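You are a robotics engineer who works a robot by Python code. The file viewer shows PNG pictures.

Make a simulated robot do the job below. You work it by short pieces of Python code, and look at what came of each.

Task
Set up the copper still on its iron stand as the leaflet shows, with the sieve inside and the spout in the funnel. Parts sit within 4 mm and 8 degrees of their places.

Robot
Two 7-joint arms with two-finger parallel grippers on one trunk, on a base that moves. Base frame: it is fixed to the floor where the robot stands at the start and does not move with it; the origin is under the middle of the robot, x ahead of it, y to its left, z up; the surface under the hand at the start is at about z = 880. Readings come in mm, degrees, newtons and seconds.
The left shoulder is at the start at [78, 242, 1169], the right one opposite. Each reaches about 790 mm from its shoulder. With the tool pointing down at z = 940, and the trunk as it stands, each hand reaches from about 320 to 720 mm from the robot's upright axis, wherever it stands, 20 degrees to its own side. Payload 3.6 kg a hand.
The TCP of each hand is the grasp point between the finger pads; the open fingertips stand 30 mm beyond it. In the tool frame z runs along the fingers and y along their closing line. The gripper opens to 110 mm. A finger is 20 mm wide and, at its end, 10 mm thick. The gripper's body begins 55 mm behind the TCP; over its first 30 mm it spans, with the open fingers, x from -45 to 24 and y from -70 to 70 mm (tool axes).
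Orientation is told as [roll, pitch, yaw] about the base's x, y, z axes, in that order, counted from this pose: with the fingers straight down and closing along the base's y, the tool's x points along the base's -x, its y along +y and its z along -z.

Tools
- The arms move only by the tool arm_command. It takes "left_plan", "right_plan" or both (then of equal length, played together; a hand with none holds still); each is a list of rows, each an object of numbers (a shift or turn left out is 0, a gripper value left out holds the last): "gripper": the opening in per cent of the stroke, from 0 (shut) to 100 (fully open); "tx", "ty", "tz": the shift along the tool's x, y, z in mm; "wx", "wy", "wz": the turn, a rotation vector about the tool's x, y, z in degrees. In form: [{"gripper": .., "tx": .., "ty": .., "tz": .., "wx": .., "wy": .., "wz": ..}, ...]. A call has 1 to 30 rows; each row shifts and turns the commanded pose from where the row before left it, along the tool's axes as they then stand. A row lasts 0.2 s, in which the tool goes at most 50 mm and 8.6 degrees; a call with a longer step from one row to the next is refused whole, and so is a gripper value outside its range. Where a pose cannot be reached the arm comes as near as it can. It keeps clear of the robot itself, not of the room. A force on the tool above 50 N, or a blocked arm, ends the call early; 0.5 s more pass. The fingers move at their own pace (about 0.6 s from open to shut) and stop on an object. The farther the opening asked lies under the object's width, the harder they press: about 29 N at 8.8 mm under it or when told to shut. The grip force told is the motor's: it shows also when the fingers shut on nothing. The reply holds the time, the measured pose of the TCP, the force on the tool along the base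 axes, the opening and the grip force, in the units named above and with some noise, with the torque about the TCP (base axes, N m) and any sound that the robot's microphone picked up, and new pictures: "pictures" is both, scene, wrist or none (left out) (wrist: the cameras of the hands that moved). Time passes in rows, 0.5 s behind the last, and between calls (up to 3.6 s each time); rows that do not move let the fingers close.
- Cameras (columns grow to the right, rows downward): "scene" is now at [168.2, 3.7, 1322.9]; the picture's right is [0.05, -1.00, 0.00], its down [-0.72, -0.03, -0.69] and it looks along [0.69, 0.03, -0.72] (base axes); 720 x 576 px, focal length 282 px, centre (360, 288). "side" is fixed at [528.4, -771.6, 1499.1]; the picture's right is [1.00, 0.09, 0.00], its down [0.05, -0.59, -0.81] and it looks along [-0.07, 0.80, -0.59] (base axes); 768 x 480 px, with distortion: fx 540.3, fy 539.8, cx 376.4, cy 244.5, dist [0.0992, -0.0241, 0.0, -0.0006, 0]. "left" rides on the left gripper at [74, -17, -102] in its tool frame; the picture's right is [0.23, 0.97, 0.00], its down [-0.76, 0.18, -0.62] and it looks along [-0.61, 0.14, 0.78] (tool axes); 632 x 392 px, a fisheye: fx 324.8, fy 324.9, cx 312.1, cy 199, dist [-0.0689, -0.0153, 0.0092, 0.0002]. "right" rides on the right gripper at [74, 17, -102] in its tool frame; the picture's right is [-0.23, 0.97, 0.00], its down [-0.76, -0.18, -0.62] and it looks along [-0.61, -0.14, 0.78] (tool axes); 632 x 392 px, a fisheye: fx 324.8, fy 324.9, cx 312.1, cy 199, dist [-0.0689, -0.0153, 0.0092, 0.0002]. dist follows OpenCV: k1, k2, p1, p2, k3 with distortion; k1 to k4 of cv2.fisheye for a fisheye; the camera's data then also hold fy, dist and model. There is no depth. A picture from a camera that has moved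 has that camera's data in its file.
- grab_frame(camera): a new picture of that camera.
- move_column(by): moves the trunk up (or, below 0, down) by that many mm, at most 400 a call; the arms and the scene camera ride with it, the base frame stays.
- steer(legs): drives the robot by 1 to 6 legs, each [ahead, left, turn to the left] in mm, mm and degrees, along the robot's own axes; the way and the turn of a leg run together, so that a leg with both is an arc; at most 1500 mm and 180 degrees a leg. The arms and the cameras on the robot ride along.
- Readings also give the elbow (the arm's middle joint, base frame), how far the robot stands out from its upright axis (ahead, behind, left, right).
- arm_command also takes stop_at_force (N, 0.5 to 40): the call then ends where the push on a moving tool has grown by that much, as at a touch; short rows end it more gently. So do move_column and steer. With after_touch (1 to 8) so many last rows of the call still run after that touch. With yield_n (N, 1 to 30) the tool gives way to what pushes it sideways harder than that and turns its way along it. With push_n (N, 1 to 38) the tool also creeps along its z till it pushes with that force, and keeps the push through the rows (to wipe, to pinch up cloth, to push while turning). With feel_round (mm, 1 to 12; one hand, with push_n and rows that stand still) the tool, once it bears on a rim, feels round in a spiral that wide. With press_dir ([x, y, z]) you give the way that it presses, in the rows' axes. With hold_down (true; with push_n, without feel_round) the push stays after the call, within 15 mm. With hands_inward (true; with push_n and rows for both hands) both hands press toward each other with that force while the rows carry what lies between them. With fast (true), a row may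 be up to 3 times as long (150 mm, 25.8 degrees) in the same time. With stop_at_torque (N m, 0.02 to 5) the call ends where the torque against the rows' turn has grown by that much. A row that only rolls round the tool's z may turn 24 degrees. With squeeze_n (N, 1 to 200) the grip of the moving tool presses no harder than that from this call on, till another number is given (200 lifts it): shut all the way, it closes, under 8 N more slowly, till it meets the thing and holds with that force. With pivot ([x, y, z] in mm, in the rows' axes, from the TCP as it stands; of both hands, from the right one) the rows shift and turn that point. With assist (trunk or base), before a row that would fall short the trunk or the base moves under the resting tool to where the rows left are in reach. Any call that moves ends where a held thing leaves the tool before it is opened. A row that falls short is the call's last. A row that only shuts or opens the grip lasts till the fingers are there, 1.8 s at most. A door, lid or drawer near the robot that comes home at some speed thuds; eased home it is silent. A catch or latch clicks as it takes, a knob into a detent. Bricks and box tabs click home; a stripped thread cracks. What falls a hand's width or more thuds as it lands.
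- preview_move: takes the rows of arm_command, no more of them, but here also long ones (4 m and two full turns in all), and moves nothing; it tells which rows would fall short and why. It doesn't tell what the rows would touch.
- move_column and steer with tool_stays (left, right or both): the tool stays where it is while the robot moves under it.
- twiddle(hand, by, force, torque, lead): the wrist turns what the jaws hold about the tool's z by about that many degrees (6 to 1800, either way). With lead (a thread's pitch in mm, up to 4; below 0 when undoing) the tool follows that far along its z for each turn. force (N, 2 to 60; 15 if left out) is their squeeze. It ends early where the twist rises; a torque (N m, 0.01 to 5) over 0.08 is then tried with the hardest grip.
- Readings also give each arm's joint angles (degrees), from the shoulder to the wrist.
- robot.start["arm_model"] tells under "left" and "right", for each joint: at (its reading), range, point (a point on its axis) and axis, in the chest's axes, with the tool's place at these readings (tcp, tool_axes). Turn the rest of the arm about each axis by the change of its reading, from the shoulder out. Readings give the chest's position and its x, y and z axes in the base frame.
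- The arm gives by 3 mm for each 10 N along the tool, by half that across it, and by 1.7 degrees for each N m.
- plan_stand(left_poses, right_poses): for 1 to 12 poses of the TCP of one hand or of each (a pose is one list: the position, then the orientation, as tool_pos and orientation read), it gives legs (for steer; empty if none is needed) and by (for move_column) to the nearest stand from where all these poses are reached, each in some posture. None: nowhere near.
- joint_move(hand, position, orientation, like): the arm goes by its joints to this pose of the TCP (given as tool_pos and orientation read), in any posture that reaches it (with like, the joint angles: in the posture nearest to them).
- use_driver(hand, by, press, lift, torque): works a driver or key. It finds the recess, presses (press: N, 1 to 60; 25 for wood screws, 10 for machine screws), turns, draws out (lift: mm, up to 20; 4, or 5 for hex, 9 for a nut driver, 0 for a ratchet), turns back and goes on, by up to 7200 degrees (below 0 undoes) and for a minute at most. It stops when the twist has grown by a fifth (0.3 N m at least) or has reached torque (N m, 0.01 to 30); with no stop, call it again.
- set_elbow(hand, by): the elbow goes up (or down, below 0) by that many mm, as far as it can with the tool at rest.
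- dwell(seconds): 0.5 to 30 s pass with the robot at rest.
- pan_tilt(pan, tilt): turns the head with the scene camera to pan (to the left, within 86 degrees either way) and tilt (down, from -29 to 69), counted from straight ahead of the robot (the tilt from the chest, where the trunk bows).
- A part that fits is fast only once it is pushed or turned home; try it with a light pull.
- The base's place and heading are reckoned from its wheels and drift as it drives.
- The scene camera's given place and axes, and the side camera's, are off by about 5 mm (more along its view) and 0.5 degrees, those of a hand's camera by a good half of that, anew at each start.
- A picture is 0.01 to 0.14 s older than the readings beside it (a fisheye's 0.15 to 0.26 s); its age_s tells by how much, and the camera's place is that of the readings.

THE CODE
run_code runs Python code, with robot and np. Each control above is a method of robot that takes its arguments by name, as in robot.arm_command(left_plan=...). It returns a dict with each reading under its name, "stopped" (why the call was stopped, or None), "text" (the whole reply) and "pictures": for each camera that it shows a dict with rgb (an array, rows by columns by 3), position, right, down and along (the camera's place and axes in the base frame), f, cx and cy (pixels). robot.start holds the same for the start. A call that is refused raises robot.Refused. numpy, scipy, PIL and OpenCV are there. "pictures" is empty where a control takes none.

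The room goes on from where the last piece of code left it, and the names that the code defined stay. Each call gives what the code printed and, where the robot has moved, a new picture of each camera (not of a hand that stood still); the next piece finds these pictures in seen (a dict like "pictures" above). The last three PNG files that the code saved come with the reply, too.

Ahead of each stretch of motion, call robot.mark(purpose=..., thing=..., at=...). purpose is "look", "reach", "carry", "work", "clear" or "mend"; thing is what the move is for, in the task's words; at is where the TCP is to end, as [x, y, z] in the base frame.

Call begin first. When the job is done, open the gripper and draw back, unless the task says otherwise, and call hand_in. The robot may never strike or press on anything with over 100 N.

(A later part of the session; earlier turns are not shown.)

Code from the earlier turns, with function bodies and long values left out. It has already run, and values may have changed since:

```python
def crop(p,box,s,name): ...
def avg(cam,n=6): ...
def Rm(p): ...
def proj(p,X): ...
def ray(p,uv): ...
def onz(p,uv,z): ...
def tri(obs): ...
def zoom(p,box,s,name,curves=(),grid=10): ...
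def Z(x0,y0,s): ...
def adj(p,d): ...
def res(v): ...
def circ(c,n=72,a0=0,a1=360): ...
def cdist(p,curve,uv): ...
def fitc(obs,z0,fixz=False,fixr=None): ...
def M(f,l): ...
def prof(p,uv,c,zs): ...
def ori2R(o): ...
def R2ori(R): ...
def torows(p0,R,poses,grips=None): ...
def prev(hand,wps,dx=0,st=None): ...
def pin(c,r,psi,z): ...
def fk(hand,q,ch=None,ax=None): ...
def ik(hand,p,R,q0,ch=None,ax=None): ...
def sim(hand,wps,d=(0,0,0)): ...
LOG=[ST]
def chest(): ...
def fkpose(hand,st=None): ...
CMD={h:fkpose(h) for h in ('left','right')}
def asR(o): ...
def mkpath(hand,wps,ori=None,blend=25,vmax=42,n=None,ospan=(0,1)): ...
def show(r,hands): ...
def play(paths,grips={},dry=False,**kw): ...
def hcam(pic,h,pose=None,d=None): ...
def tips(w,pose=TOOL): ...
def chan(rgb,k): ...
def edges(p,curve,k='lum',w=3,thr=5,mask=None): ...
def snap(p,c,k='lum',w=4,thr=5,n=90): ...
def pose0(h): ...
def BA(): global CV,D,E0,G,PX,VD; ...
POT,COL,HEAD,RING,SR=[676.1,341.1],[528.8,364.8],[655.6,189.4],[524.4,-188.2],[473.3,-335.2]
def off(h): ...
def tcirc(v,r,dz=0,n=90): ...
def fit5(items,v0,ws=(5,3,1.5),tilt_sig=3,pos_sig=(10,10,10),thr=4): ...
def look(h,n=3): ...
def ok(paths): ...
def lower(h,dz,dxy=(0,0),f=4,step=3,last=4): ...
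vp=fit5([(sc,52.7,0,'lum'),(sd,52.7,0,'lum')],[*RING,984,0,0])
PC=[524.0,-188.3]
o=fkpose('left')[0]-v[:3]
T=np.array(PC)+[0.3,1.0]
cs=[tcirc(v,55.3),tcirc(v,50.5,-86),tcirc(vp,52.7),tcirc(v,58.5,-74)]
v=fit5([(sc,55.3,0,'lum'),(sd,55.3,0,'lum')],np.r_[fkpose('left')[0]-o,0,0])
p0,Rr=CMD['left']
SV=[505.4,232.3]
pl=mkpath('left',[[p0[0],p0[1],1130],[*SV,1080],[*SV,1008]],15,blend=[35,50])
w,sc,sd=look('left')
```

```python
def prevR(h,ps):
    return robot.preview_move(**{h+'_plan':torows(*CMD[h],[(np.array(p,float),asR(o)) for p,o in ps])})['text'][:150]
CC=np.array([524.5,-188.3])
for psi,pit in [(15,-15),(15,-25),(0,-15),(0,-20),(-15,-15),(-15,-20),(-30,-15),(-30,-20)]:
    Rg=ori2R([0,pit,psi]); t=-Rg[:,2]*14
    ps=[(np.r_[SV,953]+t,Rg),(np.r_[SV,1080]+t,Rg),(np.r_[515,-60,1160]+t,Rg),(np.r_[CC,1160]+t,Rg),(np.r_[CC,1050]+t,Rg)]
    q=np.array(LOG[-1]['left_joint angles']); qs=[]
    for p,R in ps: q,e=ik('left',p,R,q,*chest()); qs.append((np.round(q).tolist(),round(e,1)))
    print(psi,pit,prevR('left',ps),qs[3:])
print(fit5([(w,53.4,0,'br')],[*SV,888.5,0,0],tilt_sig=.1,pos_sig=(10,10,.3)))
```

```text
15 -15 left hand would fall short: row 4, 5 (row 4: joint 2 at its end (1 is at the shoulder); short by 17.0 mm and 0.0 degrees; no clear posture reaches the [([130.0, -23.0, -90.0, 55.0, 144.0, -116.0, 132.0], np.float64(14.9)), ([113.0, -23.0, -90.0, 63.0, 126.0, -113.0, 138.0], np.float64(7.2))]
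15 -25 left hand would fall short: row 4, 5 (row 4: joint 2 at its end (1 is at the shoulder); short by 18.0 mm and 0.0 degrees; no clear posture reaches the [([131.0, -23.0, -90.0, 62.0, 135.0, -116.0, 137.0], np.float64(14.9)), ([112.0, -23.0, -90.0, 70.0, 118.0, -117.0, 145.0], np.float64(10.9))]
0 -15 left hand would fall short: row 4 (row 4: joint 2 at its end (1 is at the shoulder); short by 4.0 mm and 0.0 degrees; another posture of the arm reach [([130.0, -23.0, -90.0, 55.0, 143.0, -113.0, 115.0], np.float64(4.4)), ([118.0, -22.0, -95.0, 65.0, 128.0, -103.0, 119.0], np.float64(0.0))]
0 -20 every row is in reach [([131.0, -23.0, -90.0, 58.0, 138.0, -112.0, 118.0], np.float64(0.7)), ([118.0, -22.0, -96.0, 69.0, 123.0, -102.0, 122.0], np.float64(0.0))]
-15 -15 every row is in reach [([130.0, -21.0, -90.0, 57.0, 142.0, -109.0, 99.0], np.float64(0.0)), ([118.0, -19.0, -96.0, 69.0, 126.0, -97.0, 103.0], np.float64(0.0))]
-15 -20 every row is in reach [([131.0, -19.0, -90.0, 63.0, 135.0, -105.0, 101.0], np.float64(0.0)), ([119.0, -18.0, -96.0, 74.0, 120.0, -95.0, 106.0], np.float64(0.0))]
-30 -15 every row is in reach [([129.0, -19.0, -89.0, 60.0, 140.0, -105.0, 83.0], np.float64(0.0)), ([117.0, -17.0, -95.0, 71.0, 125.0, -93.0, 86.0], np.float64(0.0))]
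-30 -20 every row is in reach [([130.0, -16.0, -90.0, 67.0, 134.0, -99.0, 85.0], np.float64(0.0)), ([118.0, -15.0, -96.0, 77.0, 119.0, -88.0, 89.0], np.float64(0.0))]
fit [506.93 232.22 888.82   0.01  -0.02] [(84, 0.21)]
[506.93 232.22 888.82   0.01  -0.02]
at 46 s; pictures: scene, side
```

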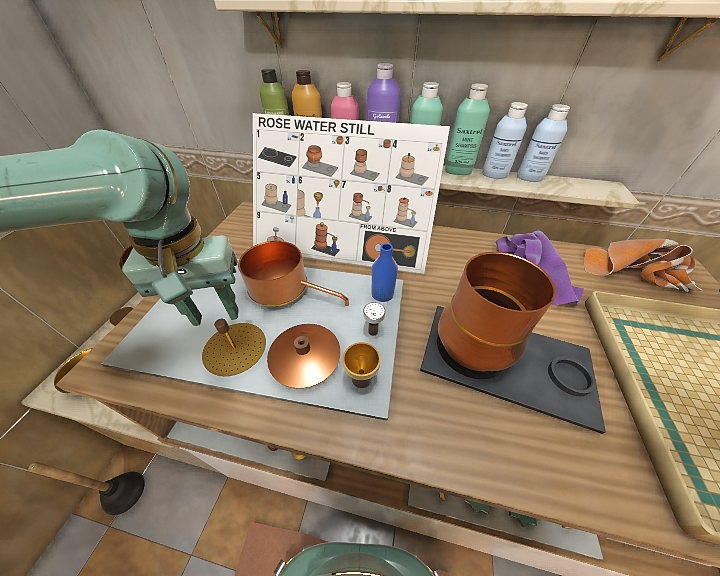

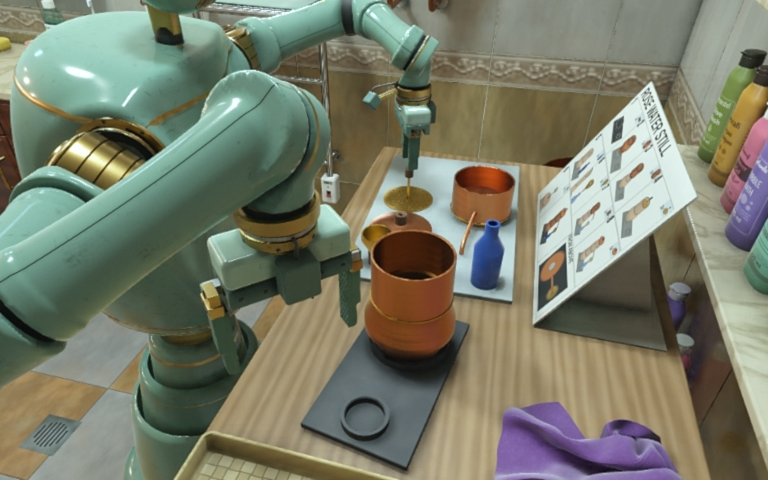

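```python
SV=[506.2,232.3]
Rg=ori2R([0,-15,15]); g=np.r_[SV,953]-Rg[:,2]*12
pl=mkpath('left',[g+[0,0,.5]],Rg,n=5)
ok({'left':pl}); r=play({'left':pl+[pl[-1]]*4},{'left':[38,34,30,28,28,28,0,0,0]})
wg,sc,sd=look('left')
assert 12<r['left_grip_width']<22 and r['left_finger_force']>20
robot.mark(purpose='carry',thing='sieve',at=[522,-187,1065])
pl=mkpath('left',[CMD['left'][0]+[0,0,20]],n=4)
r=play({'left':pl},{'left':0})
w,sc,sd=look('left')
v=fit5([(sc,53.5,0,'br'),(sd,53.5,0,'br')],[*SV,908,0,0])
v1=fit5([(w,53.5,0,'br')],v)
zoom(wg,(180,0,440,260),3,'a.png',[],grid=20)
zoom(w,(180,0,440,260),3,'b.png',[tcirc(v,53.5)],grid=20)
```

```text
left cmd [503.2  231.5  965.09] [ -0. -15.  15.] | fk [502.84 231.73 962.99] [  0.13 -15.06  14.87] | read [503.0, 230.8, 964.2] [0.1, -15.1, 14.9]
   F [0.0, -1.5, 4.5] M [0.05, 0.05, -0.02] w 17.2 gf 29.2 q [104.0, 56.8, -100.4, 131.5, 103.7, -100.8, 122.4]
   chest [137.0, -0.2, 1173.2] t 49.2 {'left_mean force': [0.05, -0.31, 0.79], 'right_mean force': [0.05, 0.04, -0.19], "left joints allow a turn about the tool's z of": [300.0, -50.0]}
left cmd [503.2  231.5  985.09] [ -0. -15.  15.] | fk [503.32 232.47 983.91] [  0.19 -15.09  14.97] | read [504.2, 232.0, 986.5] [0.1, -15.1, 14.9]
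   F [0.1, -0.5, -0.5] M [-0.01, 0.0, -0.03] w 17.2 gf 28.8 q [107.2, 57.0, -99.5, 131.6, 108.3, -102.8, 122.6]
   chest [137.1, 0.1, 1173.2] t 50.3 {"left joints allow a turn about the tool's z of": [320.0, -50.0]}
fit [505.33 231.87 910.68  -0.03  -0.6 ] [(65, 0.13), (80, 0.12)]
fit [507.11 233.58 909.9    0.13  -0.59] [(73, 0.11)]
at 50 s; pictures: scene, left, side, a.png, b.png
```

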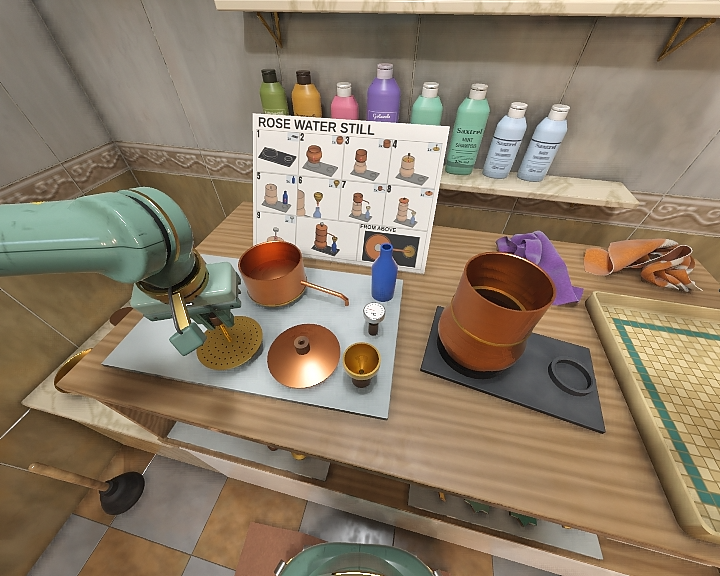

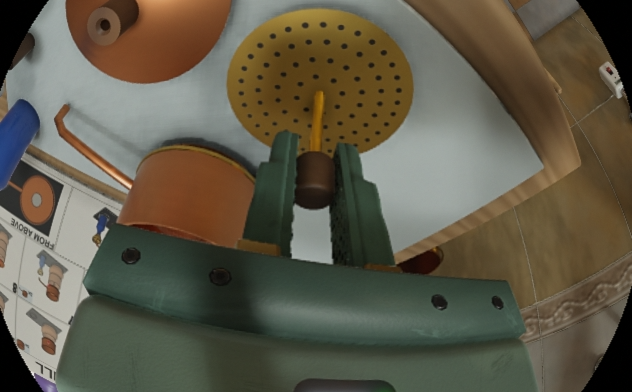

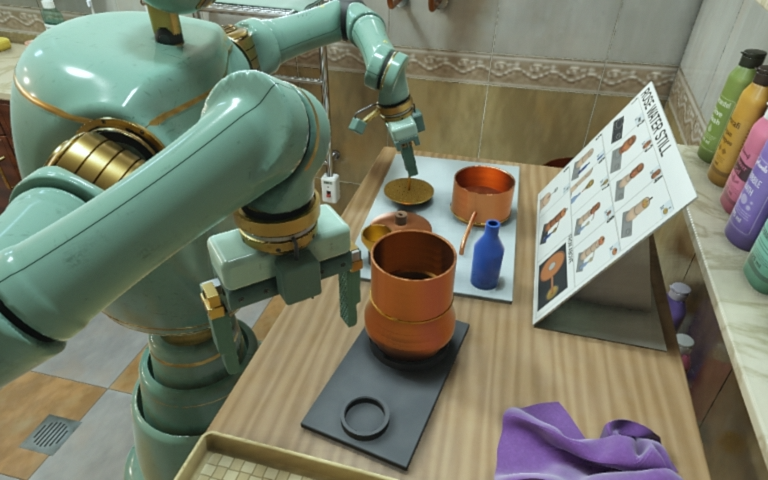

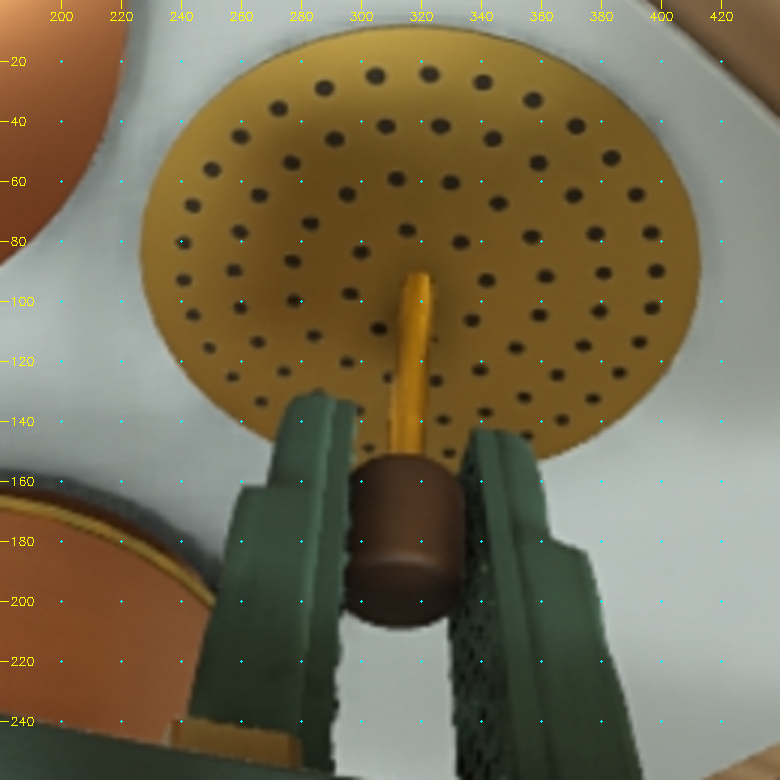

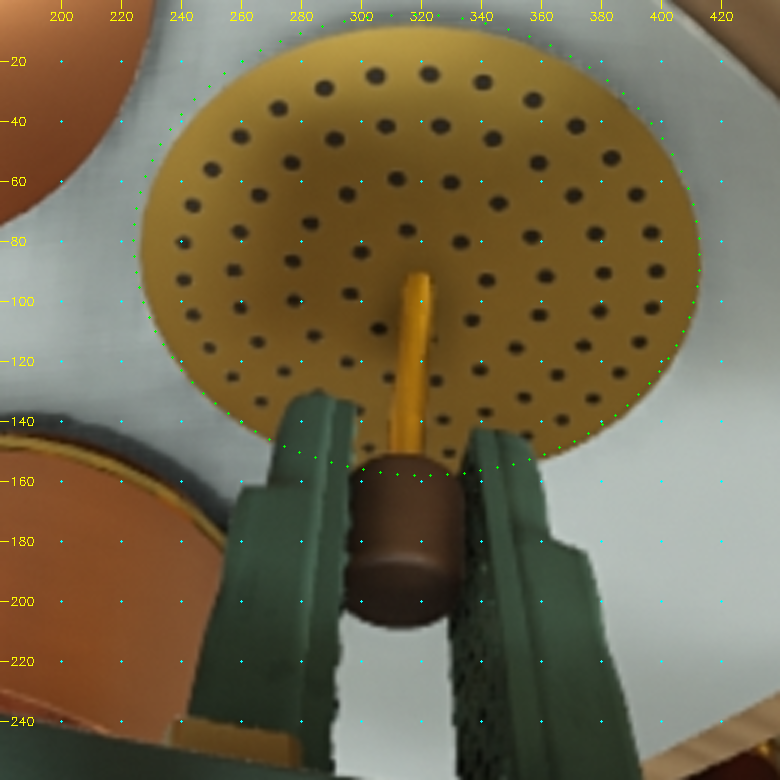

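```python
p,R=fkpose('left'); ot=R.T@(v[:3]-p)
Rp=ori2R([0,-14.6,-30]); p0=CMD['left'][0]
e=np.r_[CC+[0,.5],1069]-Rp@ot
pl=mkpath('left',[[p0[0],p0[1]-10,1070],[515,-30,1168],[e[0],e[1],1168],e],Rp,blend=[60,70,22],vmax=38,ospan=(.1,.85))
ok({'left':pl}); r=play({'left':pl},{'left':0})
w,sc,sd=look('left')
p,R=fkpose('left')
v=fit5([(sc,53.5,0,'-lum'),(sd,53.5,0,'-lum')],np.r_[p+R@ot,0,0]); print(p+R@ot)
cs=[tcirc(v,53.5),tcirc([*CC,1055.5,0,0],55.3)]
zoom(sd,(345,175,475,300),7,'a.png',cs,grid=0);zoom(sc,(440,215,580,335),7,'b.png',cs,grid=0);zoom(w,(190,0,450,220),4,'c.png',cs,grid=0)
```

```text
left cmd [ 524.15 -186.07 1142.24] [  0.  -14.6 -30. ] | fk [ 523.8  -184.55 1142.9 ] [ -0.   -14.91 -29.87] | read [523.5, -184.8, 1142.2] [0.0, -14.9, -29.9]
   F [0.4, -0.4, -1.1] M [-0.01, 0.01, 0.01] w 17.2 gf 29.4 q [118.7, -17.8, -81.7, 64.0, 129.8, -111.0, 89.6]
   chest [136.7, -1.5, 1172.4] t 55.1 {"left joints allow a turn about the tool's z of": [270.0, -110.0]}
fit [ 525.69 -185.71 1065.7     1.49   -1.47] [(56, 0.37), (57, 0.24)]
[ 524.49 -186.48 1069.67]
at 55 s; pictures: scene, left, side, a.png, b.png, c.png
```

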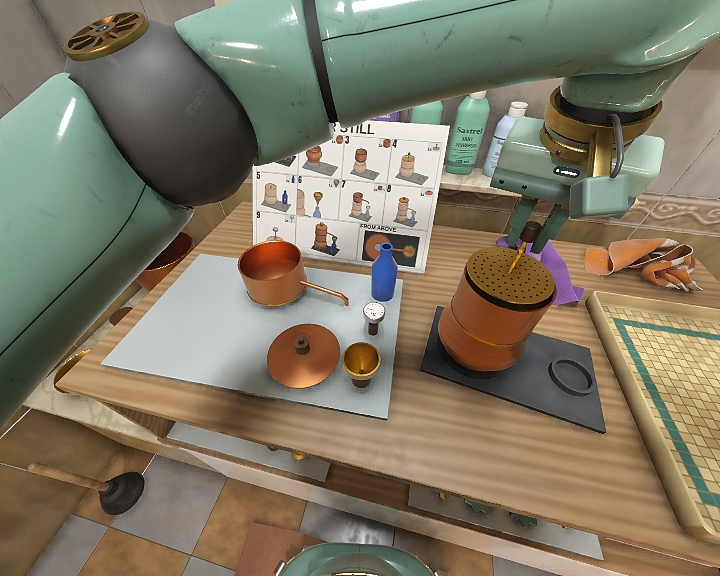

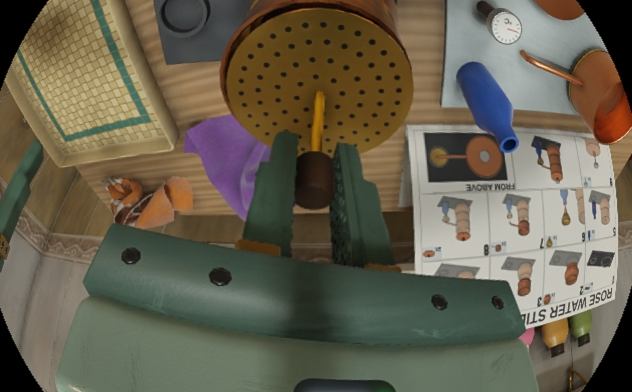

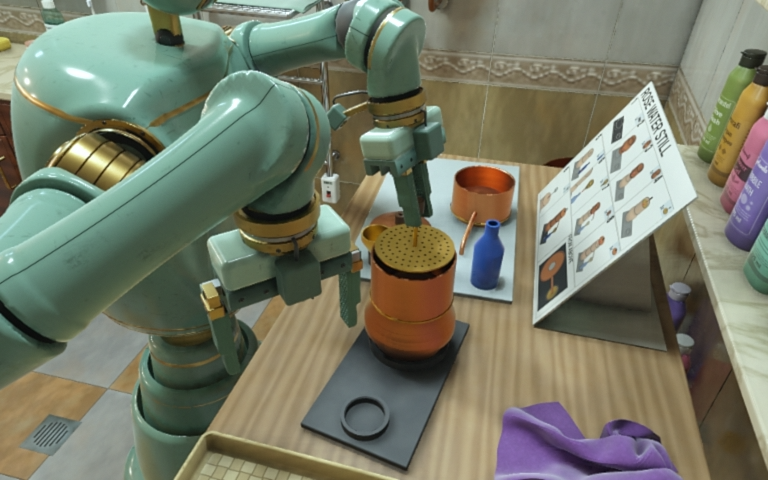

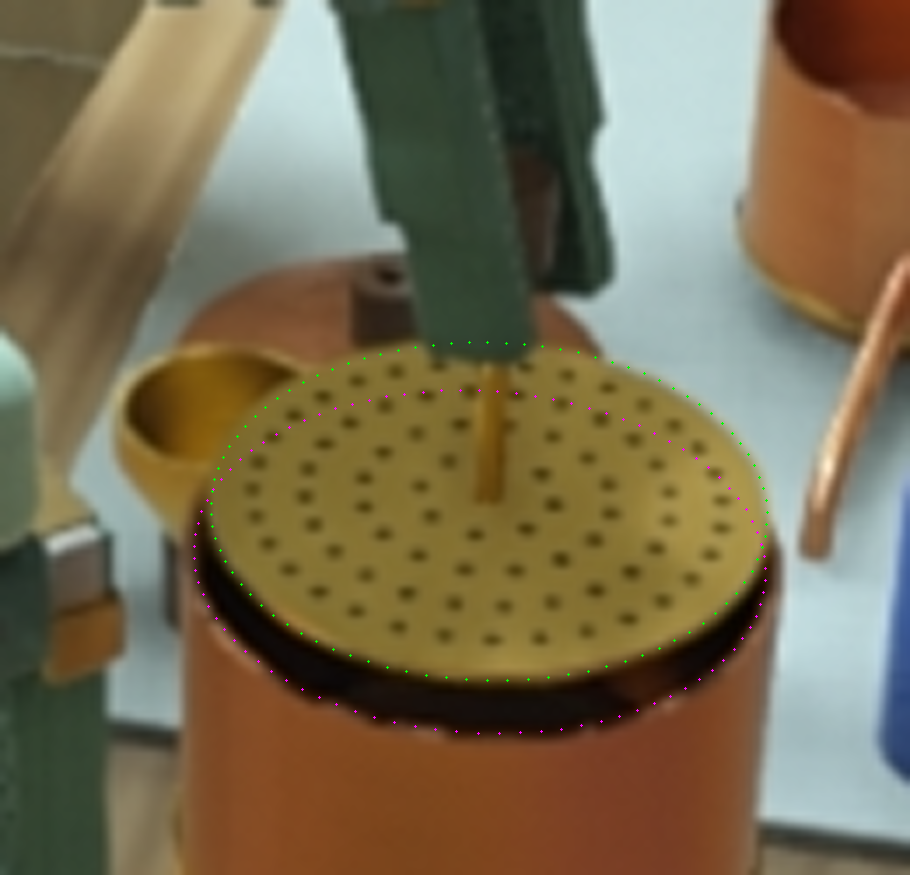

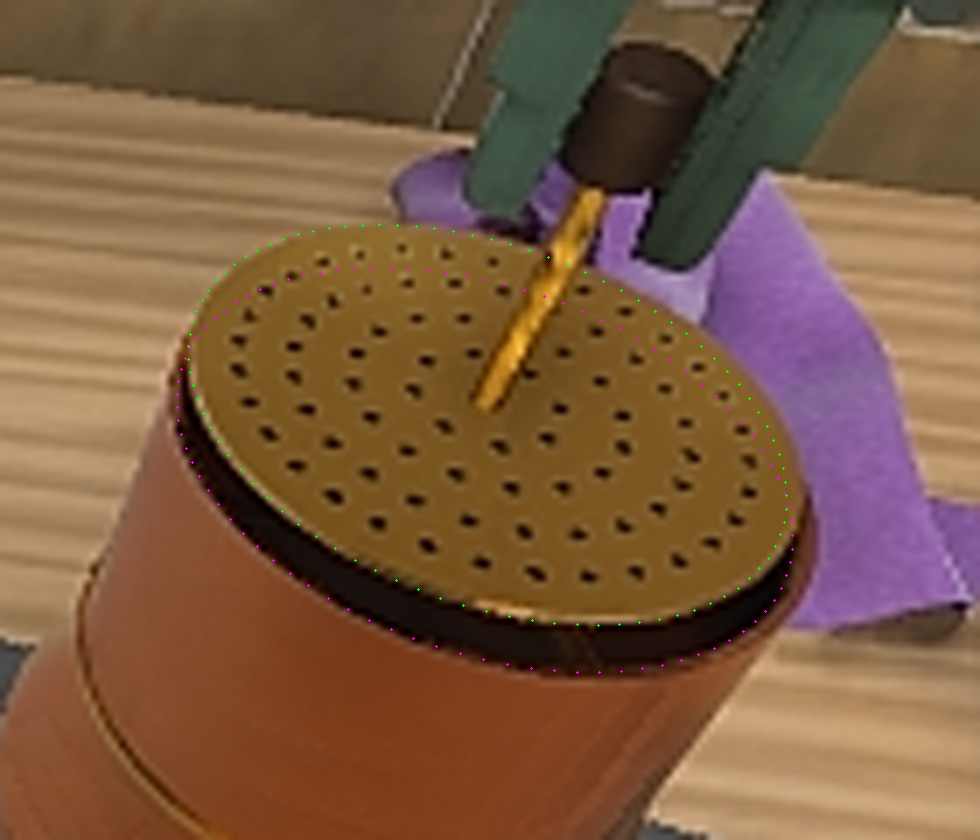

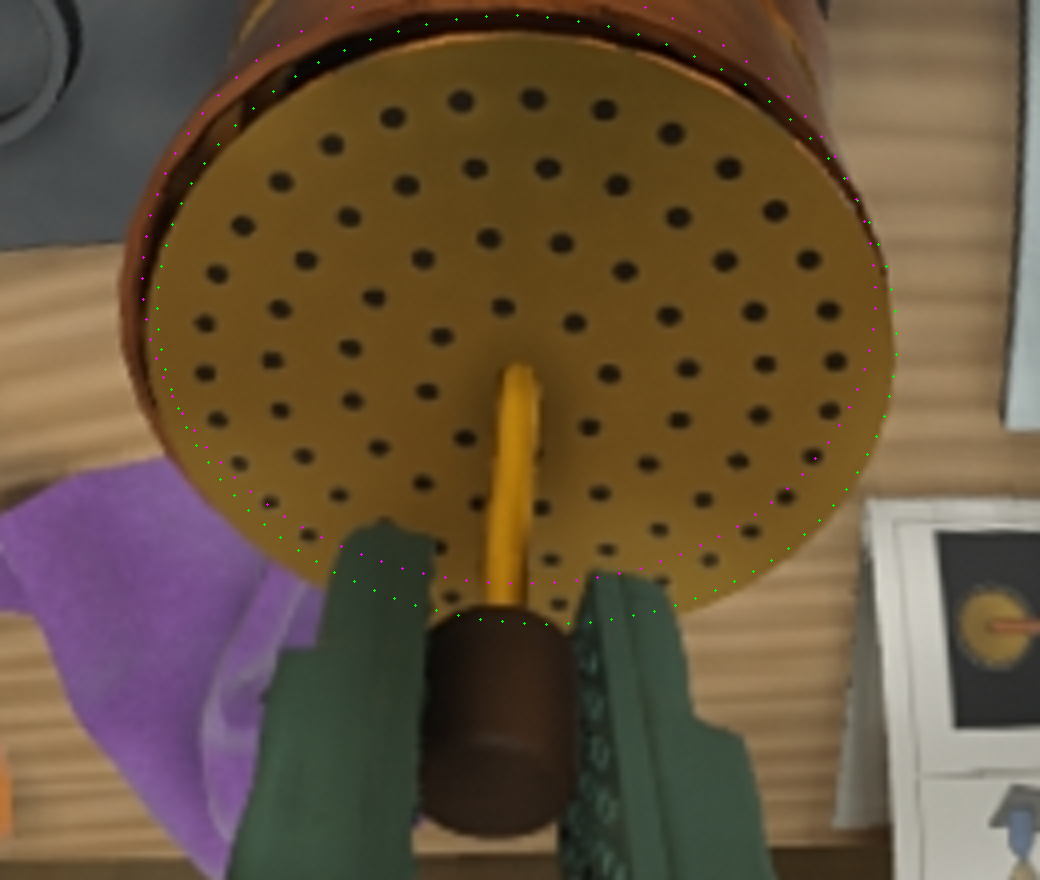

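```python
e1,e2,e3=Z(345,175,7),Z(440,215,7),Z(190,0,4)
hs=[(sd,M(e1,[(259,461),(252,488),(254,516),(268,543),(290,569),(320,591),(357,611),(399,627),(445,636),(493,640),(541,639),(587,631),(628,619),(663,601),(692,579),(712,555),(722,528),(722,500),(714,473),(698,447),(674,425),(644,404),(608,387),(567,376),(397,371),(358,380),(323,396),(294,414),(273,436)])),
(sc,M(e2,[(266,291),(249,315),(239,340),(238,370),(249,402),(268,434),(297,465),(335,496),(379,523),(428,546),(482,563),(535,573),(588,577),(636,572),(680,561),(712,543),(736,520),(750,491),(749,461),(742,429),(723,396),(697,367),(292,276),(323,262),(403,249),(446,253)]))]
print(fitc(hs,1069))
print(fitc([(w,M(e3,[(461,101),(533,99),(604,110),(671,133),(728,168),(775,210),(808,260),(828,310),(835,361),(829,411),(813,456),(785,496),(393,117),(332,144),(281,182),(243,226),(216,274),(204,323),(205,373),(218,420),(239,463),(270,503),(308,535),(709,560)]))],1068.5,fixz=True))
print(fitc([(w,M(e3,[(138,310),(160,200),(240,103),(330,47),(420,19),(520,9),(620,22),(720,60),(800,120),(860,200)]))],1055.5,fixz=True,fixr=55.3))
print(fitc([(w,M(e3,[(138,310),(160,200),(240,103),(330,47),(420,19),(520,9),(620,22),(720,60),(800,120),(860,200)]))],1055.5,fixz=True))
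```

```text
(array([ 525.47, -186.49, 1067.69,   45.18]), np.float64(0.17490129673495375))
(array([ 527.71, -186.84, 1068.5 ,   45.14]), np.float64(0.14686162495956223))
(array([ 528.37, -188.22, 1055.5 ,   55.3 ]), np.float64(1.6639199914393525))
(array([ 532.09, -189.19, 1055.5 ,   58.66]), np.float64(0.38456038378704577))
at 55 s; pictures: none, as the robot has not moved
```

```python
r=lower('left',80,(-0.7,-1.5),f=3,step=4,last=5)
w,sc,sd=look('left')
p,R=fkpose('left'); print(p+R@ot)
zoom(sd,(345,195,475,320),6,'a.png',[],grid=0);zoom(sc,(440,215,580,335),6,'b.png',[],grid=0)
```

```text
STOPPED stopped in row 4 (left hand): the force on the tool changed by as much as was asked; the commanded pose now lies on the row's line, as far along as the tool got
left cmd [ 522.16 -186.11 1133.78] [  0.   -14.89 -29.9 ] | fk [ 522.16 -186.11 1133.78] [  0.   -14.89 -29.9 ] | read [524.8, -186.8, 1133.3] [0.0, -14.9, -29.9]
   F [0.7, -0.8, -1.4] M [0.01, 0.03, -0.01] w 17.2 gf 29.2 q [117.8, -17.8, -82.3, 65.0, 128.7, -110.0, 89.9]
   chest [136.7, -1.6, 1172.4] t 56.5 {"left joints allow a turn about the tool's z of": [270.0, -110.0], 'stopped in row 4 (left hand)': "the force on the tool changed by as much as was asked; the commanded pose now lies on the row's line, as far along as the tool got"}
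[ 522.83 -188.03 1060.55]
at 56 s; pictures: scene, left, side, a.png, b.png
```

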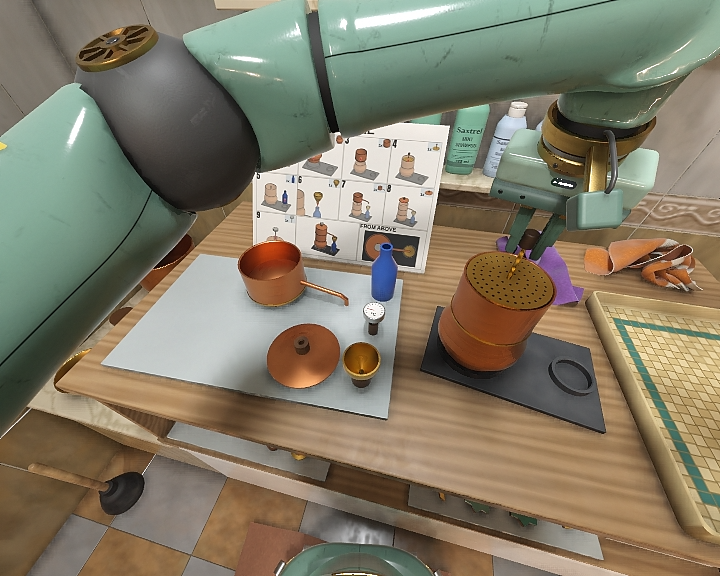

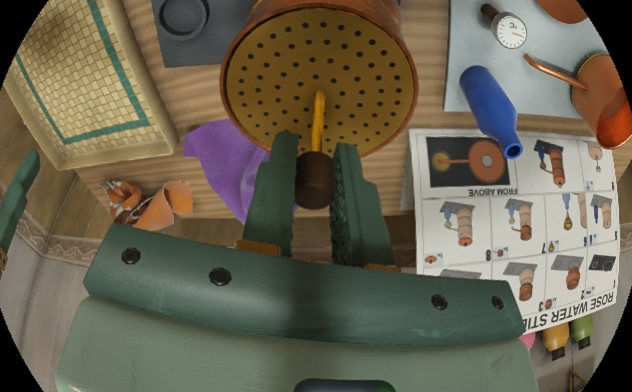

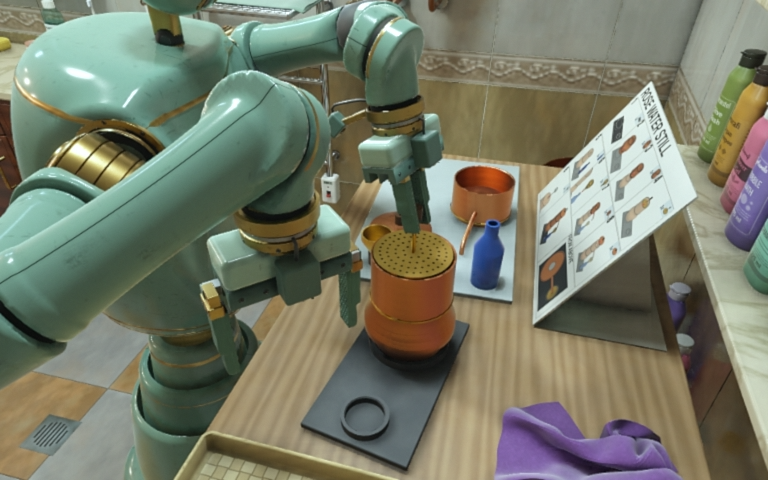

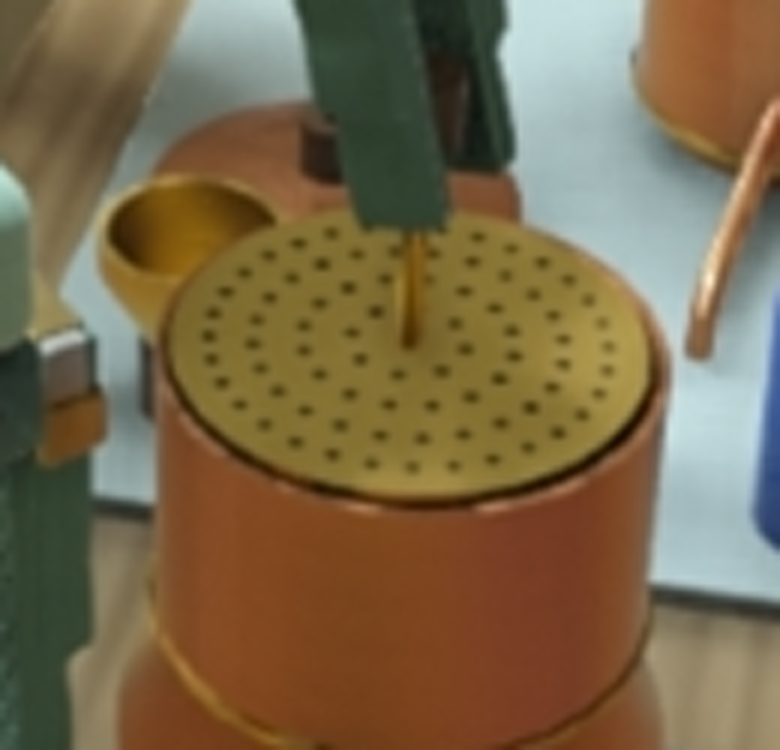

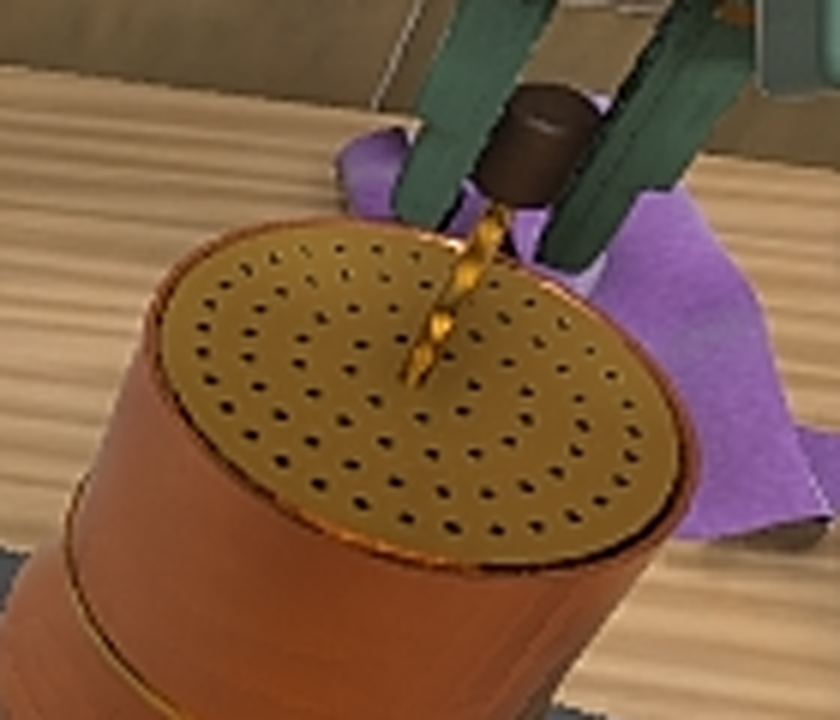

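```python
zoom(w,(205,0,435,180),6,'a.png',[],grid=0)
zoom(sd,(362,220,466,290),12,'b.png',[],grid=0);zoom(sc,(455,240,565,320),12,'c.png',[],grid=0)
```

```text
at 56 s; pictures: a.png, b.png, c.png
```

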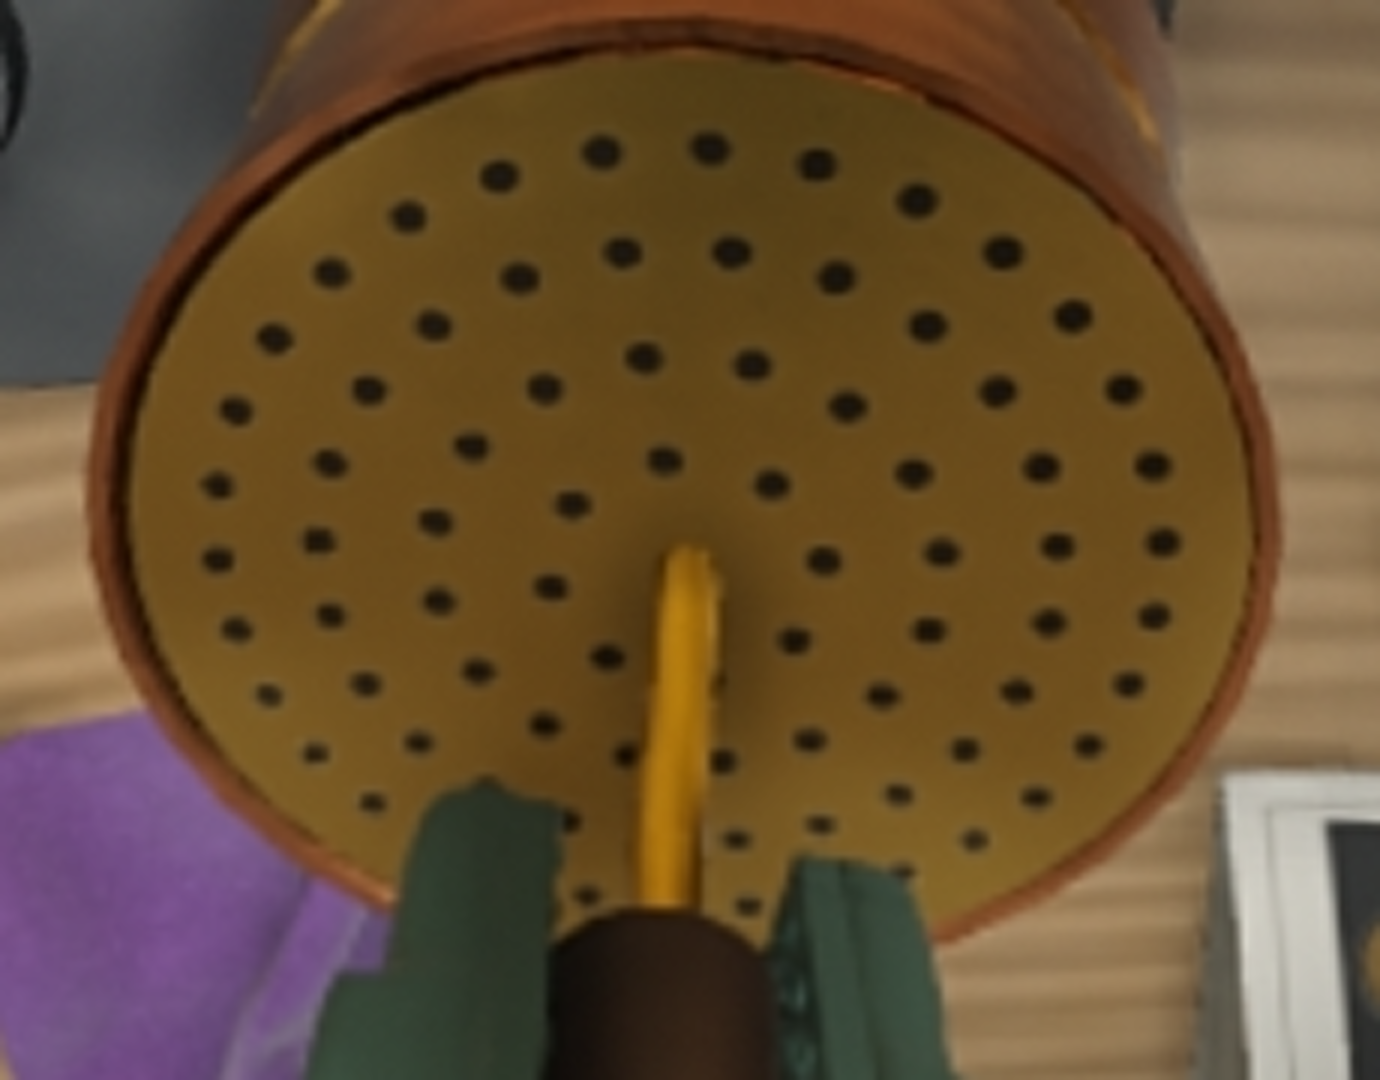

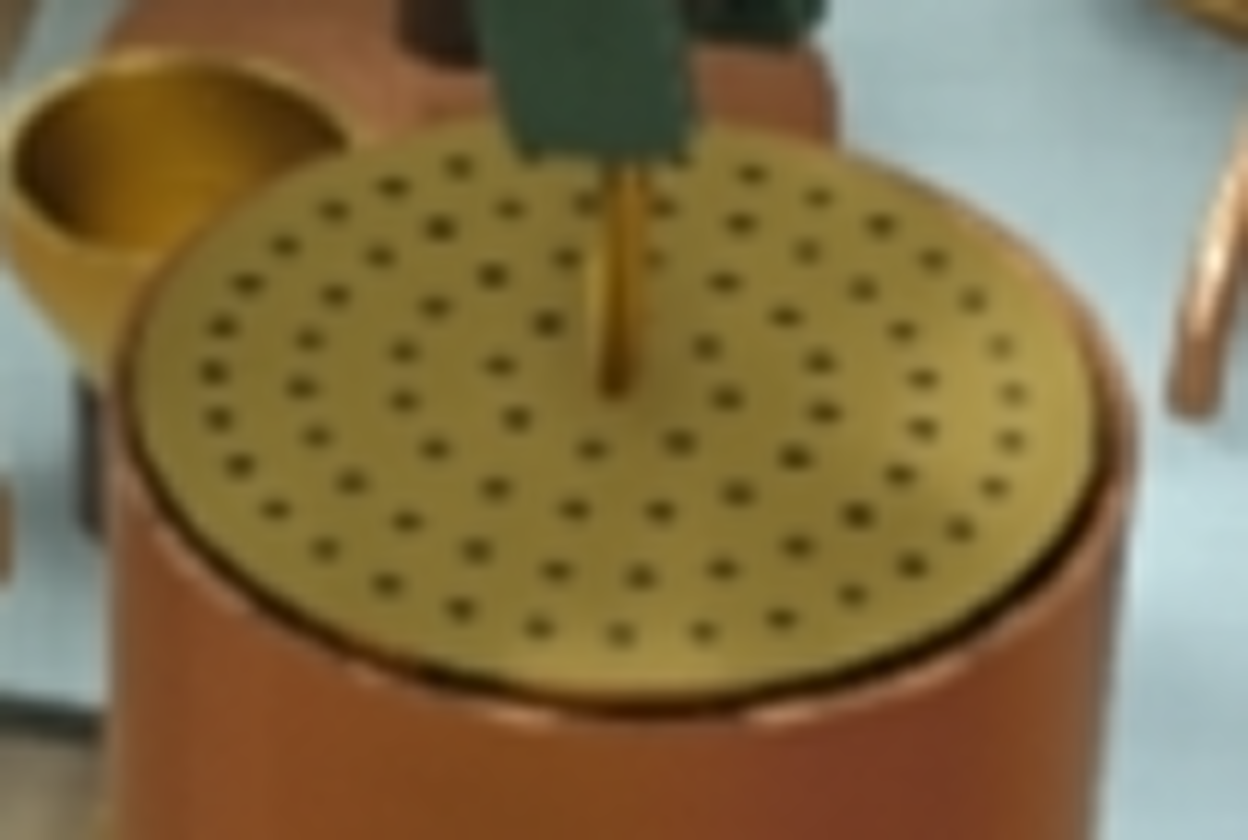

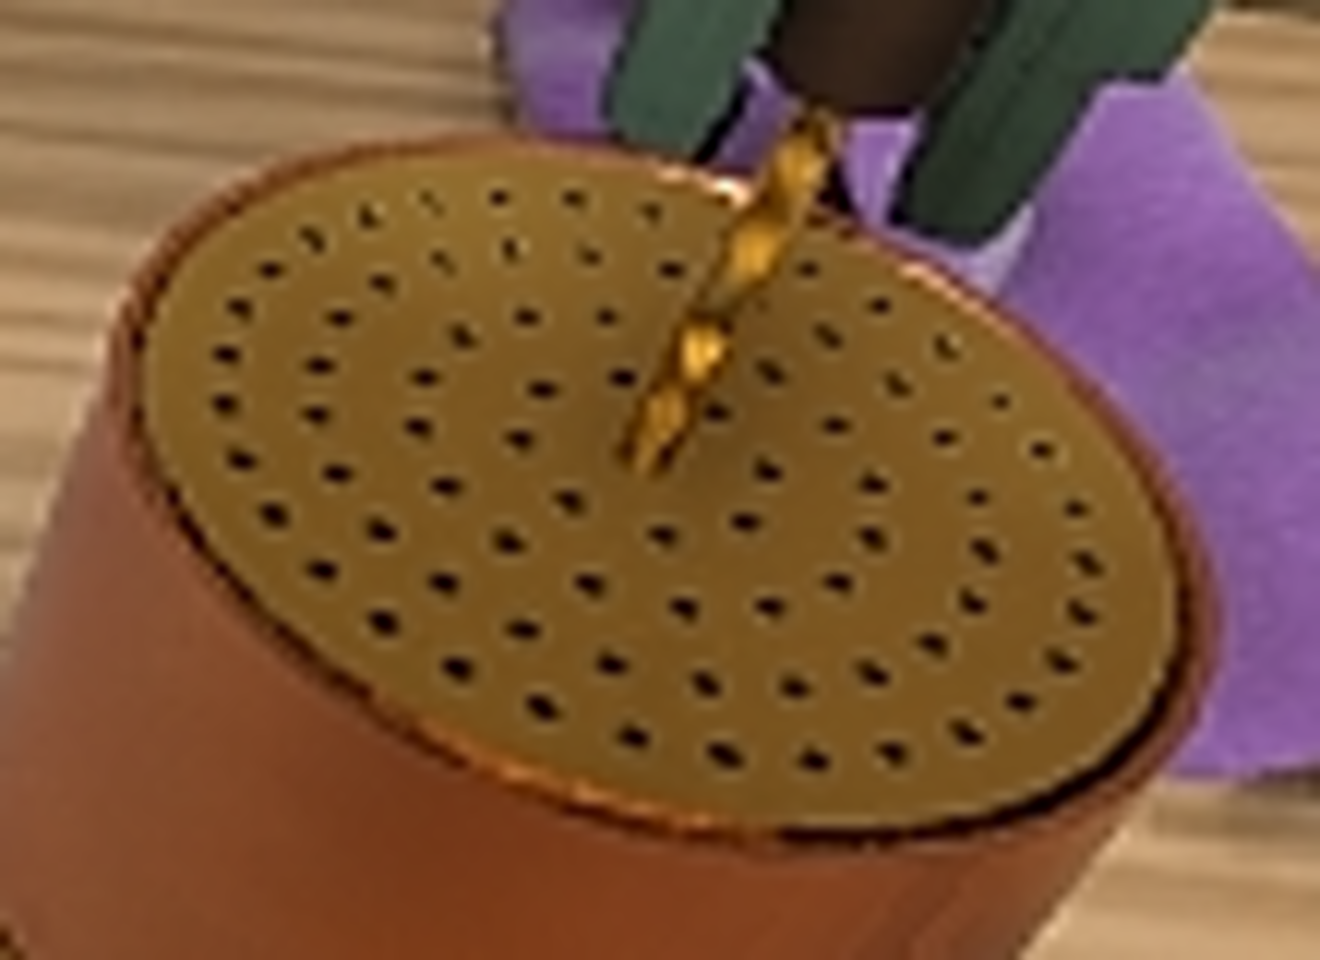

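```python
e3,e1,e2=Z(205,0,6),Z(362,220,12),Z(455,240,12)
hs=[(sd,M(e1,[(458,167),(393,186),(334,211),(285,245),(247,284),(222,326),(212,372),(219,419),(239,465),(275,509),(324,549),(386,584),(460,609),(540,627),(622,635),(703,631),(781,619),(853,595),(912,566),(960,529),(994,487),(1011,440),(1013,393),(1000,346),(973,300),(932,260),(880,225),(819,197),(752,174)])),
(sc,M(e2,[(271,270),(239,307),(226,355),(225,404),(241,460),(274,515),(323,571),(384,623),(457,668),(543,707),(634,737),(724,755),(814,761),(891,753),(967,735),(1022,703),(1062,663),(1081,614),(1085,563),(1076,509),(1043,450),(1002,402),(946,347),(879,305),(807,269),(652,211),(575,198),(499,198)]))]
hv,e=fitc(hs,1059); print(hv,e)
wv,e=fitc([(w,M(e3,[(602,152),(710,149),(817,164),(917,200),(1003,253),(1073,316),(1123,389),(1153,466),(1163,542),(1154,617),(1129,684),(1088,746),(1036,797),(974,840),(500,176),(408,217),(331,272),(274,339),(235,411),(217,485),(218,560),(236,629),(268,695),(315,753),(372,803)]))],hv[2],fixr=45.17); print(wv,e)
outer=M(e3,[(84,520),(100,385),(160,255),(235,165),(330,95),(480,40),(690,17),(850,35),(1000,90),(1110,160),(1215,275),(1265,410),(1283,540),(1262,660),(1200,765),(1100,860),(950,942),(380,912),(250,828),(150,710),(100,610)])
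for dz in(2,3,4): print(dz,fitc([(w,outer)],wv[2]-dz,fixz=True))
print(fitc([(sd,M(e1,[(109,385),(1139,440),(1080,300),(950,190)])),(sc,M(e2,[(112,340),(250,180),(500,128),(1050,350),(1222,620),(1170,480)]))],1055.5,fixz=True))
```

```text
[ 523.93 -188.11 1058.46   45.15] 0.1376615065092983
[ 526.09 -188.39 1059.31   45.17] 0.11631867713654341
2 (array([ 526.82, -189.45, 1057.31,   58.54]), np.float64(0.5330399045930957))
3 (array([ 527.47, -189.69, 1056.31,   58.92]), np.float64(0.5330399537781035))
4 (array([ 528.12, -189.94, 1055.31,   59.3 ]), np.float64(0.533039912968228))
(array([ 525.26, -189.57, 1055.5 ,   58.41]), np.float64(0.4278372882266371))
at 56 s; pictures: none, as the robot has not moved
```

```python
p,R=CMD['left']; d=np.array([1.3,-1.3,0])
zs=[-.3,0,1.5,3.5,6]+list(np.linspace(10,66,15))+[68,70,71.5,71.5,71.5]
r=play({'left':[(p+d-[0,0,z],R) for z in zs]},stop_at_force=3)
w,sc,sd=look('left')
p,R=fkpose('left'); print(p+R@ot)
```

```text
STOPPED stopped in row 23 (left hand): the force on the tool changed by as much as was asked; the commanded pose now lies on the row's line, as far along as the tool got
left cmd [ 525.07 -188.01 1065.47] [  0.04 -14.81 -29.89] | fk [ 525.07 -188.01 1065.47] [  0.04 -14.81 -29.89] | read [524.0, -188.5, 1064.8] [0.0, -14.9, -29.9]
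   F [-0.8, 1.6, -0.2] M [0.0, 0.01, 0.03] w 17.2 gf 28.3 q [110.2, -17.1, -86.8, 69.5, 119.7, -103.4, 89.8]
   chest [136.6, -1.4, 1172.4] t 61.7 {"left joints allow a turn about the tool's z of": [270.0, -100.0], 'stopped in row 23 (left hand)': "the force on the tool changed by as much as was asked; the commanded pose now lies on the row's line, as far along as the tool got"}
[ 525.67 -189.83  992.24]
at 62 s; pictures: scene, left, side
```

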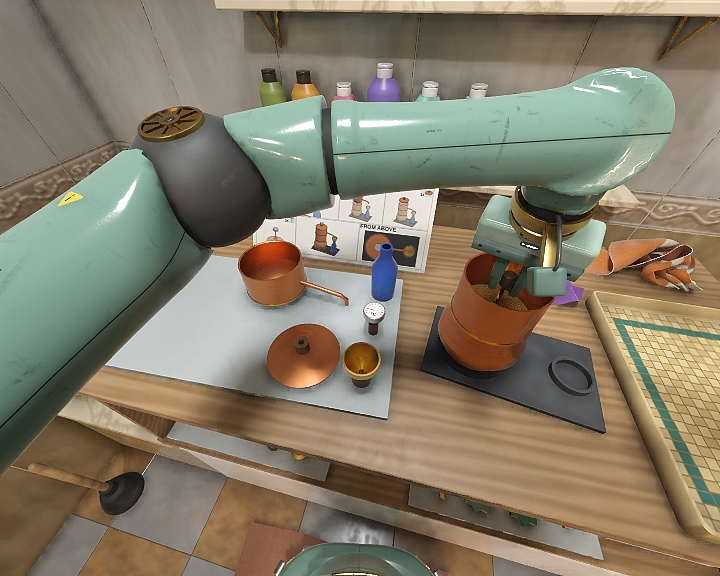

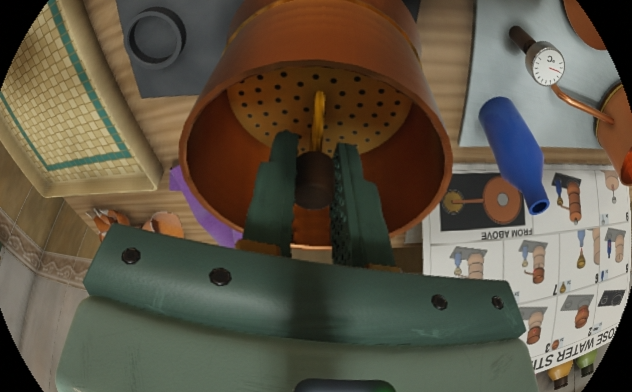

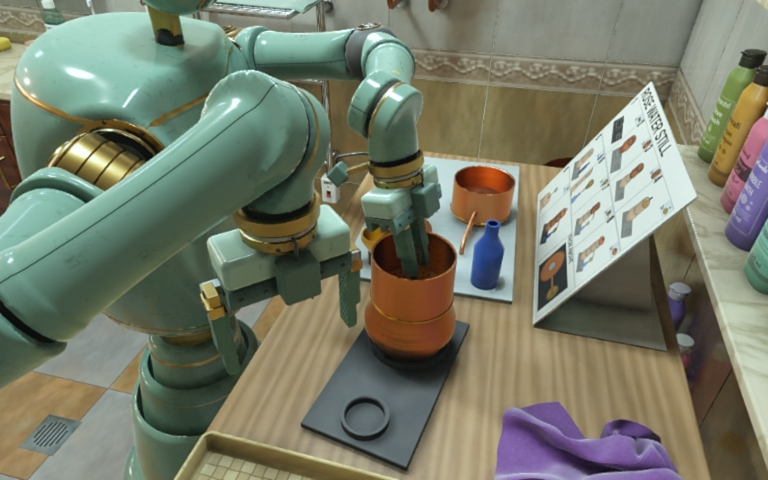

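```python
p0,Rr=CMD['left']
robot.mark(purpose='clear',thing='sieve',at=[p0[0],p0[1],1125])
r=play({'left':[(p0,Rr)]},{'left':33})
BT=[649.6,-32.0]
g=np.array(pin(HEAD,58.4,15,1020)[:3])
pl=mkpath('left',[[p0[0],p0[1],1140],[g[0],g[1],1100],g],15,blend=[35,50],ospan=(.15,.9))
pr=mkpath('right',[[600,-110,1140],[*BT,1110],[*BT,1060]],-30,blend=[60,30])
pl2=pl+[pl[-1]]*(9+len(pr)-len(pl)); pr2=[CMD['right']]*9+pr
print(len(pl),len(pr))
robot.mark(purpose='reach',thing='bottle',at=[*BT,1018])
ok({'left':pl2,'right':pr2}); r=play({'left':pl2,'right':pr2},{'right':[None]*10+[45]*(len(pr2)-10)})
wl,sc,sd=look('left'); w=hcam(avg('right',3),'right')
vc=fit5([(sc,55.3,0,'lum'),(sd,55.3,0,'lum')],[*CC,1055.5,0,0],tilt_sig=.3)
vb=fit5([(w,7.56,0,'lum')],[*BT,1009.6,0,0],tilt_sig=.1,pos_sig=(10,10,.1))
zoom(w,(200,20,420,220),4,'a.png',[circ([*BT,886,24]),circ([*BT,1009.6,11.3],24)],grid=20)
zoom(wl,(80,0,400,260),4,'b.png',[circ([*HEAD,967,57.2]),circ([*HEAD,920,57.2])],grid=0)
```

```text
left cmd [ 525.07 -188.01 1065.47] [  0.04 -14.81 -29.89] | fk [ 523.99 -188.45 1064.74] [  0.15 -14.77 -30.  ] | read [525.2, -189.0, 1064.7] [0.1, -14.7, -29.9]
   F [0.0, 0.0, -0.1] M [-0.02, 0.01, 0.01] w 36.1 gf 0.1 q [110.2, -17.2, -86.9, 69.6, 119.7, -103.4, 89.9]
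   chest [136.7, -1.5, 1172.4] t 62.2 {'left_mean force': [-0.44, 0.66, 0.06], 'right_mean force': [0.14, 0.08, 0.05], "left joints allow a turn about the tool's z of": [270.0, -100.0]}
19 17
left cmd [ 640.48  245.81 1020.  ] [ 0.  0. 15.] | fk [ 640.78  246.15 1019.  ] [-0.17  0.11 14.87] | read [641.4, 246.0, 1018.8] [-0.2, 0.1, 14.8]
   F [-0.4, 1.2, 0.1] M [0.0, 0.0, -0.01] w 36.1 gf 0.1 q [106.4, 40.6, -93.9, 83.7, 131.7, -111.3, 94.1]
right cmd [ 649.6  -32.  1060. ] [  0.   0. -30.] | fk [ 648.04  -32.76 1061.57] [  0.05  -0.04 -30.32] | read [649.1, -32.7, 1062.8] [0.0, 0.1, -30.2]
   F [-0.3, 0.7, 0.2] M [0.0, 0.0, 0.0] w 49.3 gf 0.0 q [115.5, 6.9, -102.4, 63.6, -105.0, 106.9, -129.1]
   chest [136.8, -1.0, 1172.6] t 68.1 {"left joints allow a turn about the tool's z of": [300.0, -100.0], "right joints allow a turn about the tool's z of": [320.0, -40.0]}
fit [ 524.81 -189.22 1055.55   -0.03    0.25] [(83, 0.27), (78, 0.27)]
fit [ 650.02  -32.1  1009.61   -0.01   -0.01] [(90, 0.42)]
at 68 s; pictures: scene, right, left, side, a.png, b.png
```

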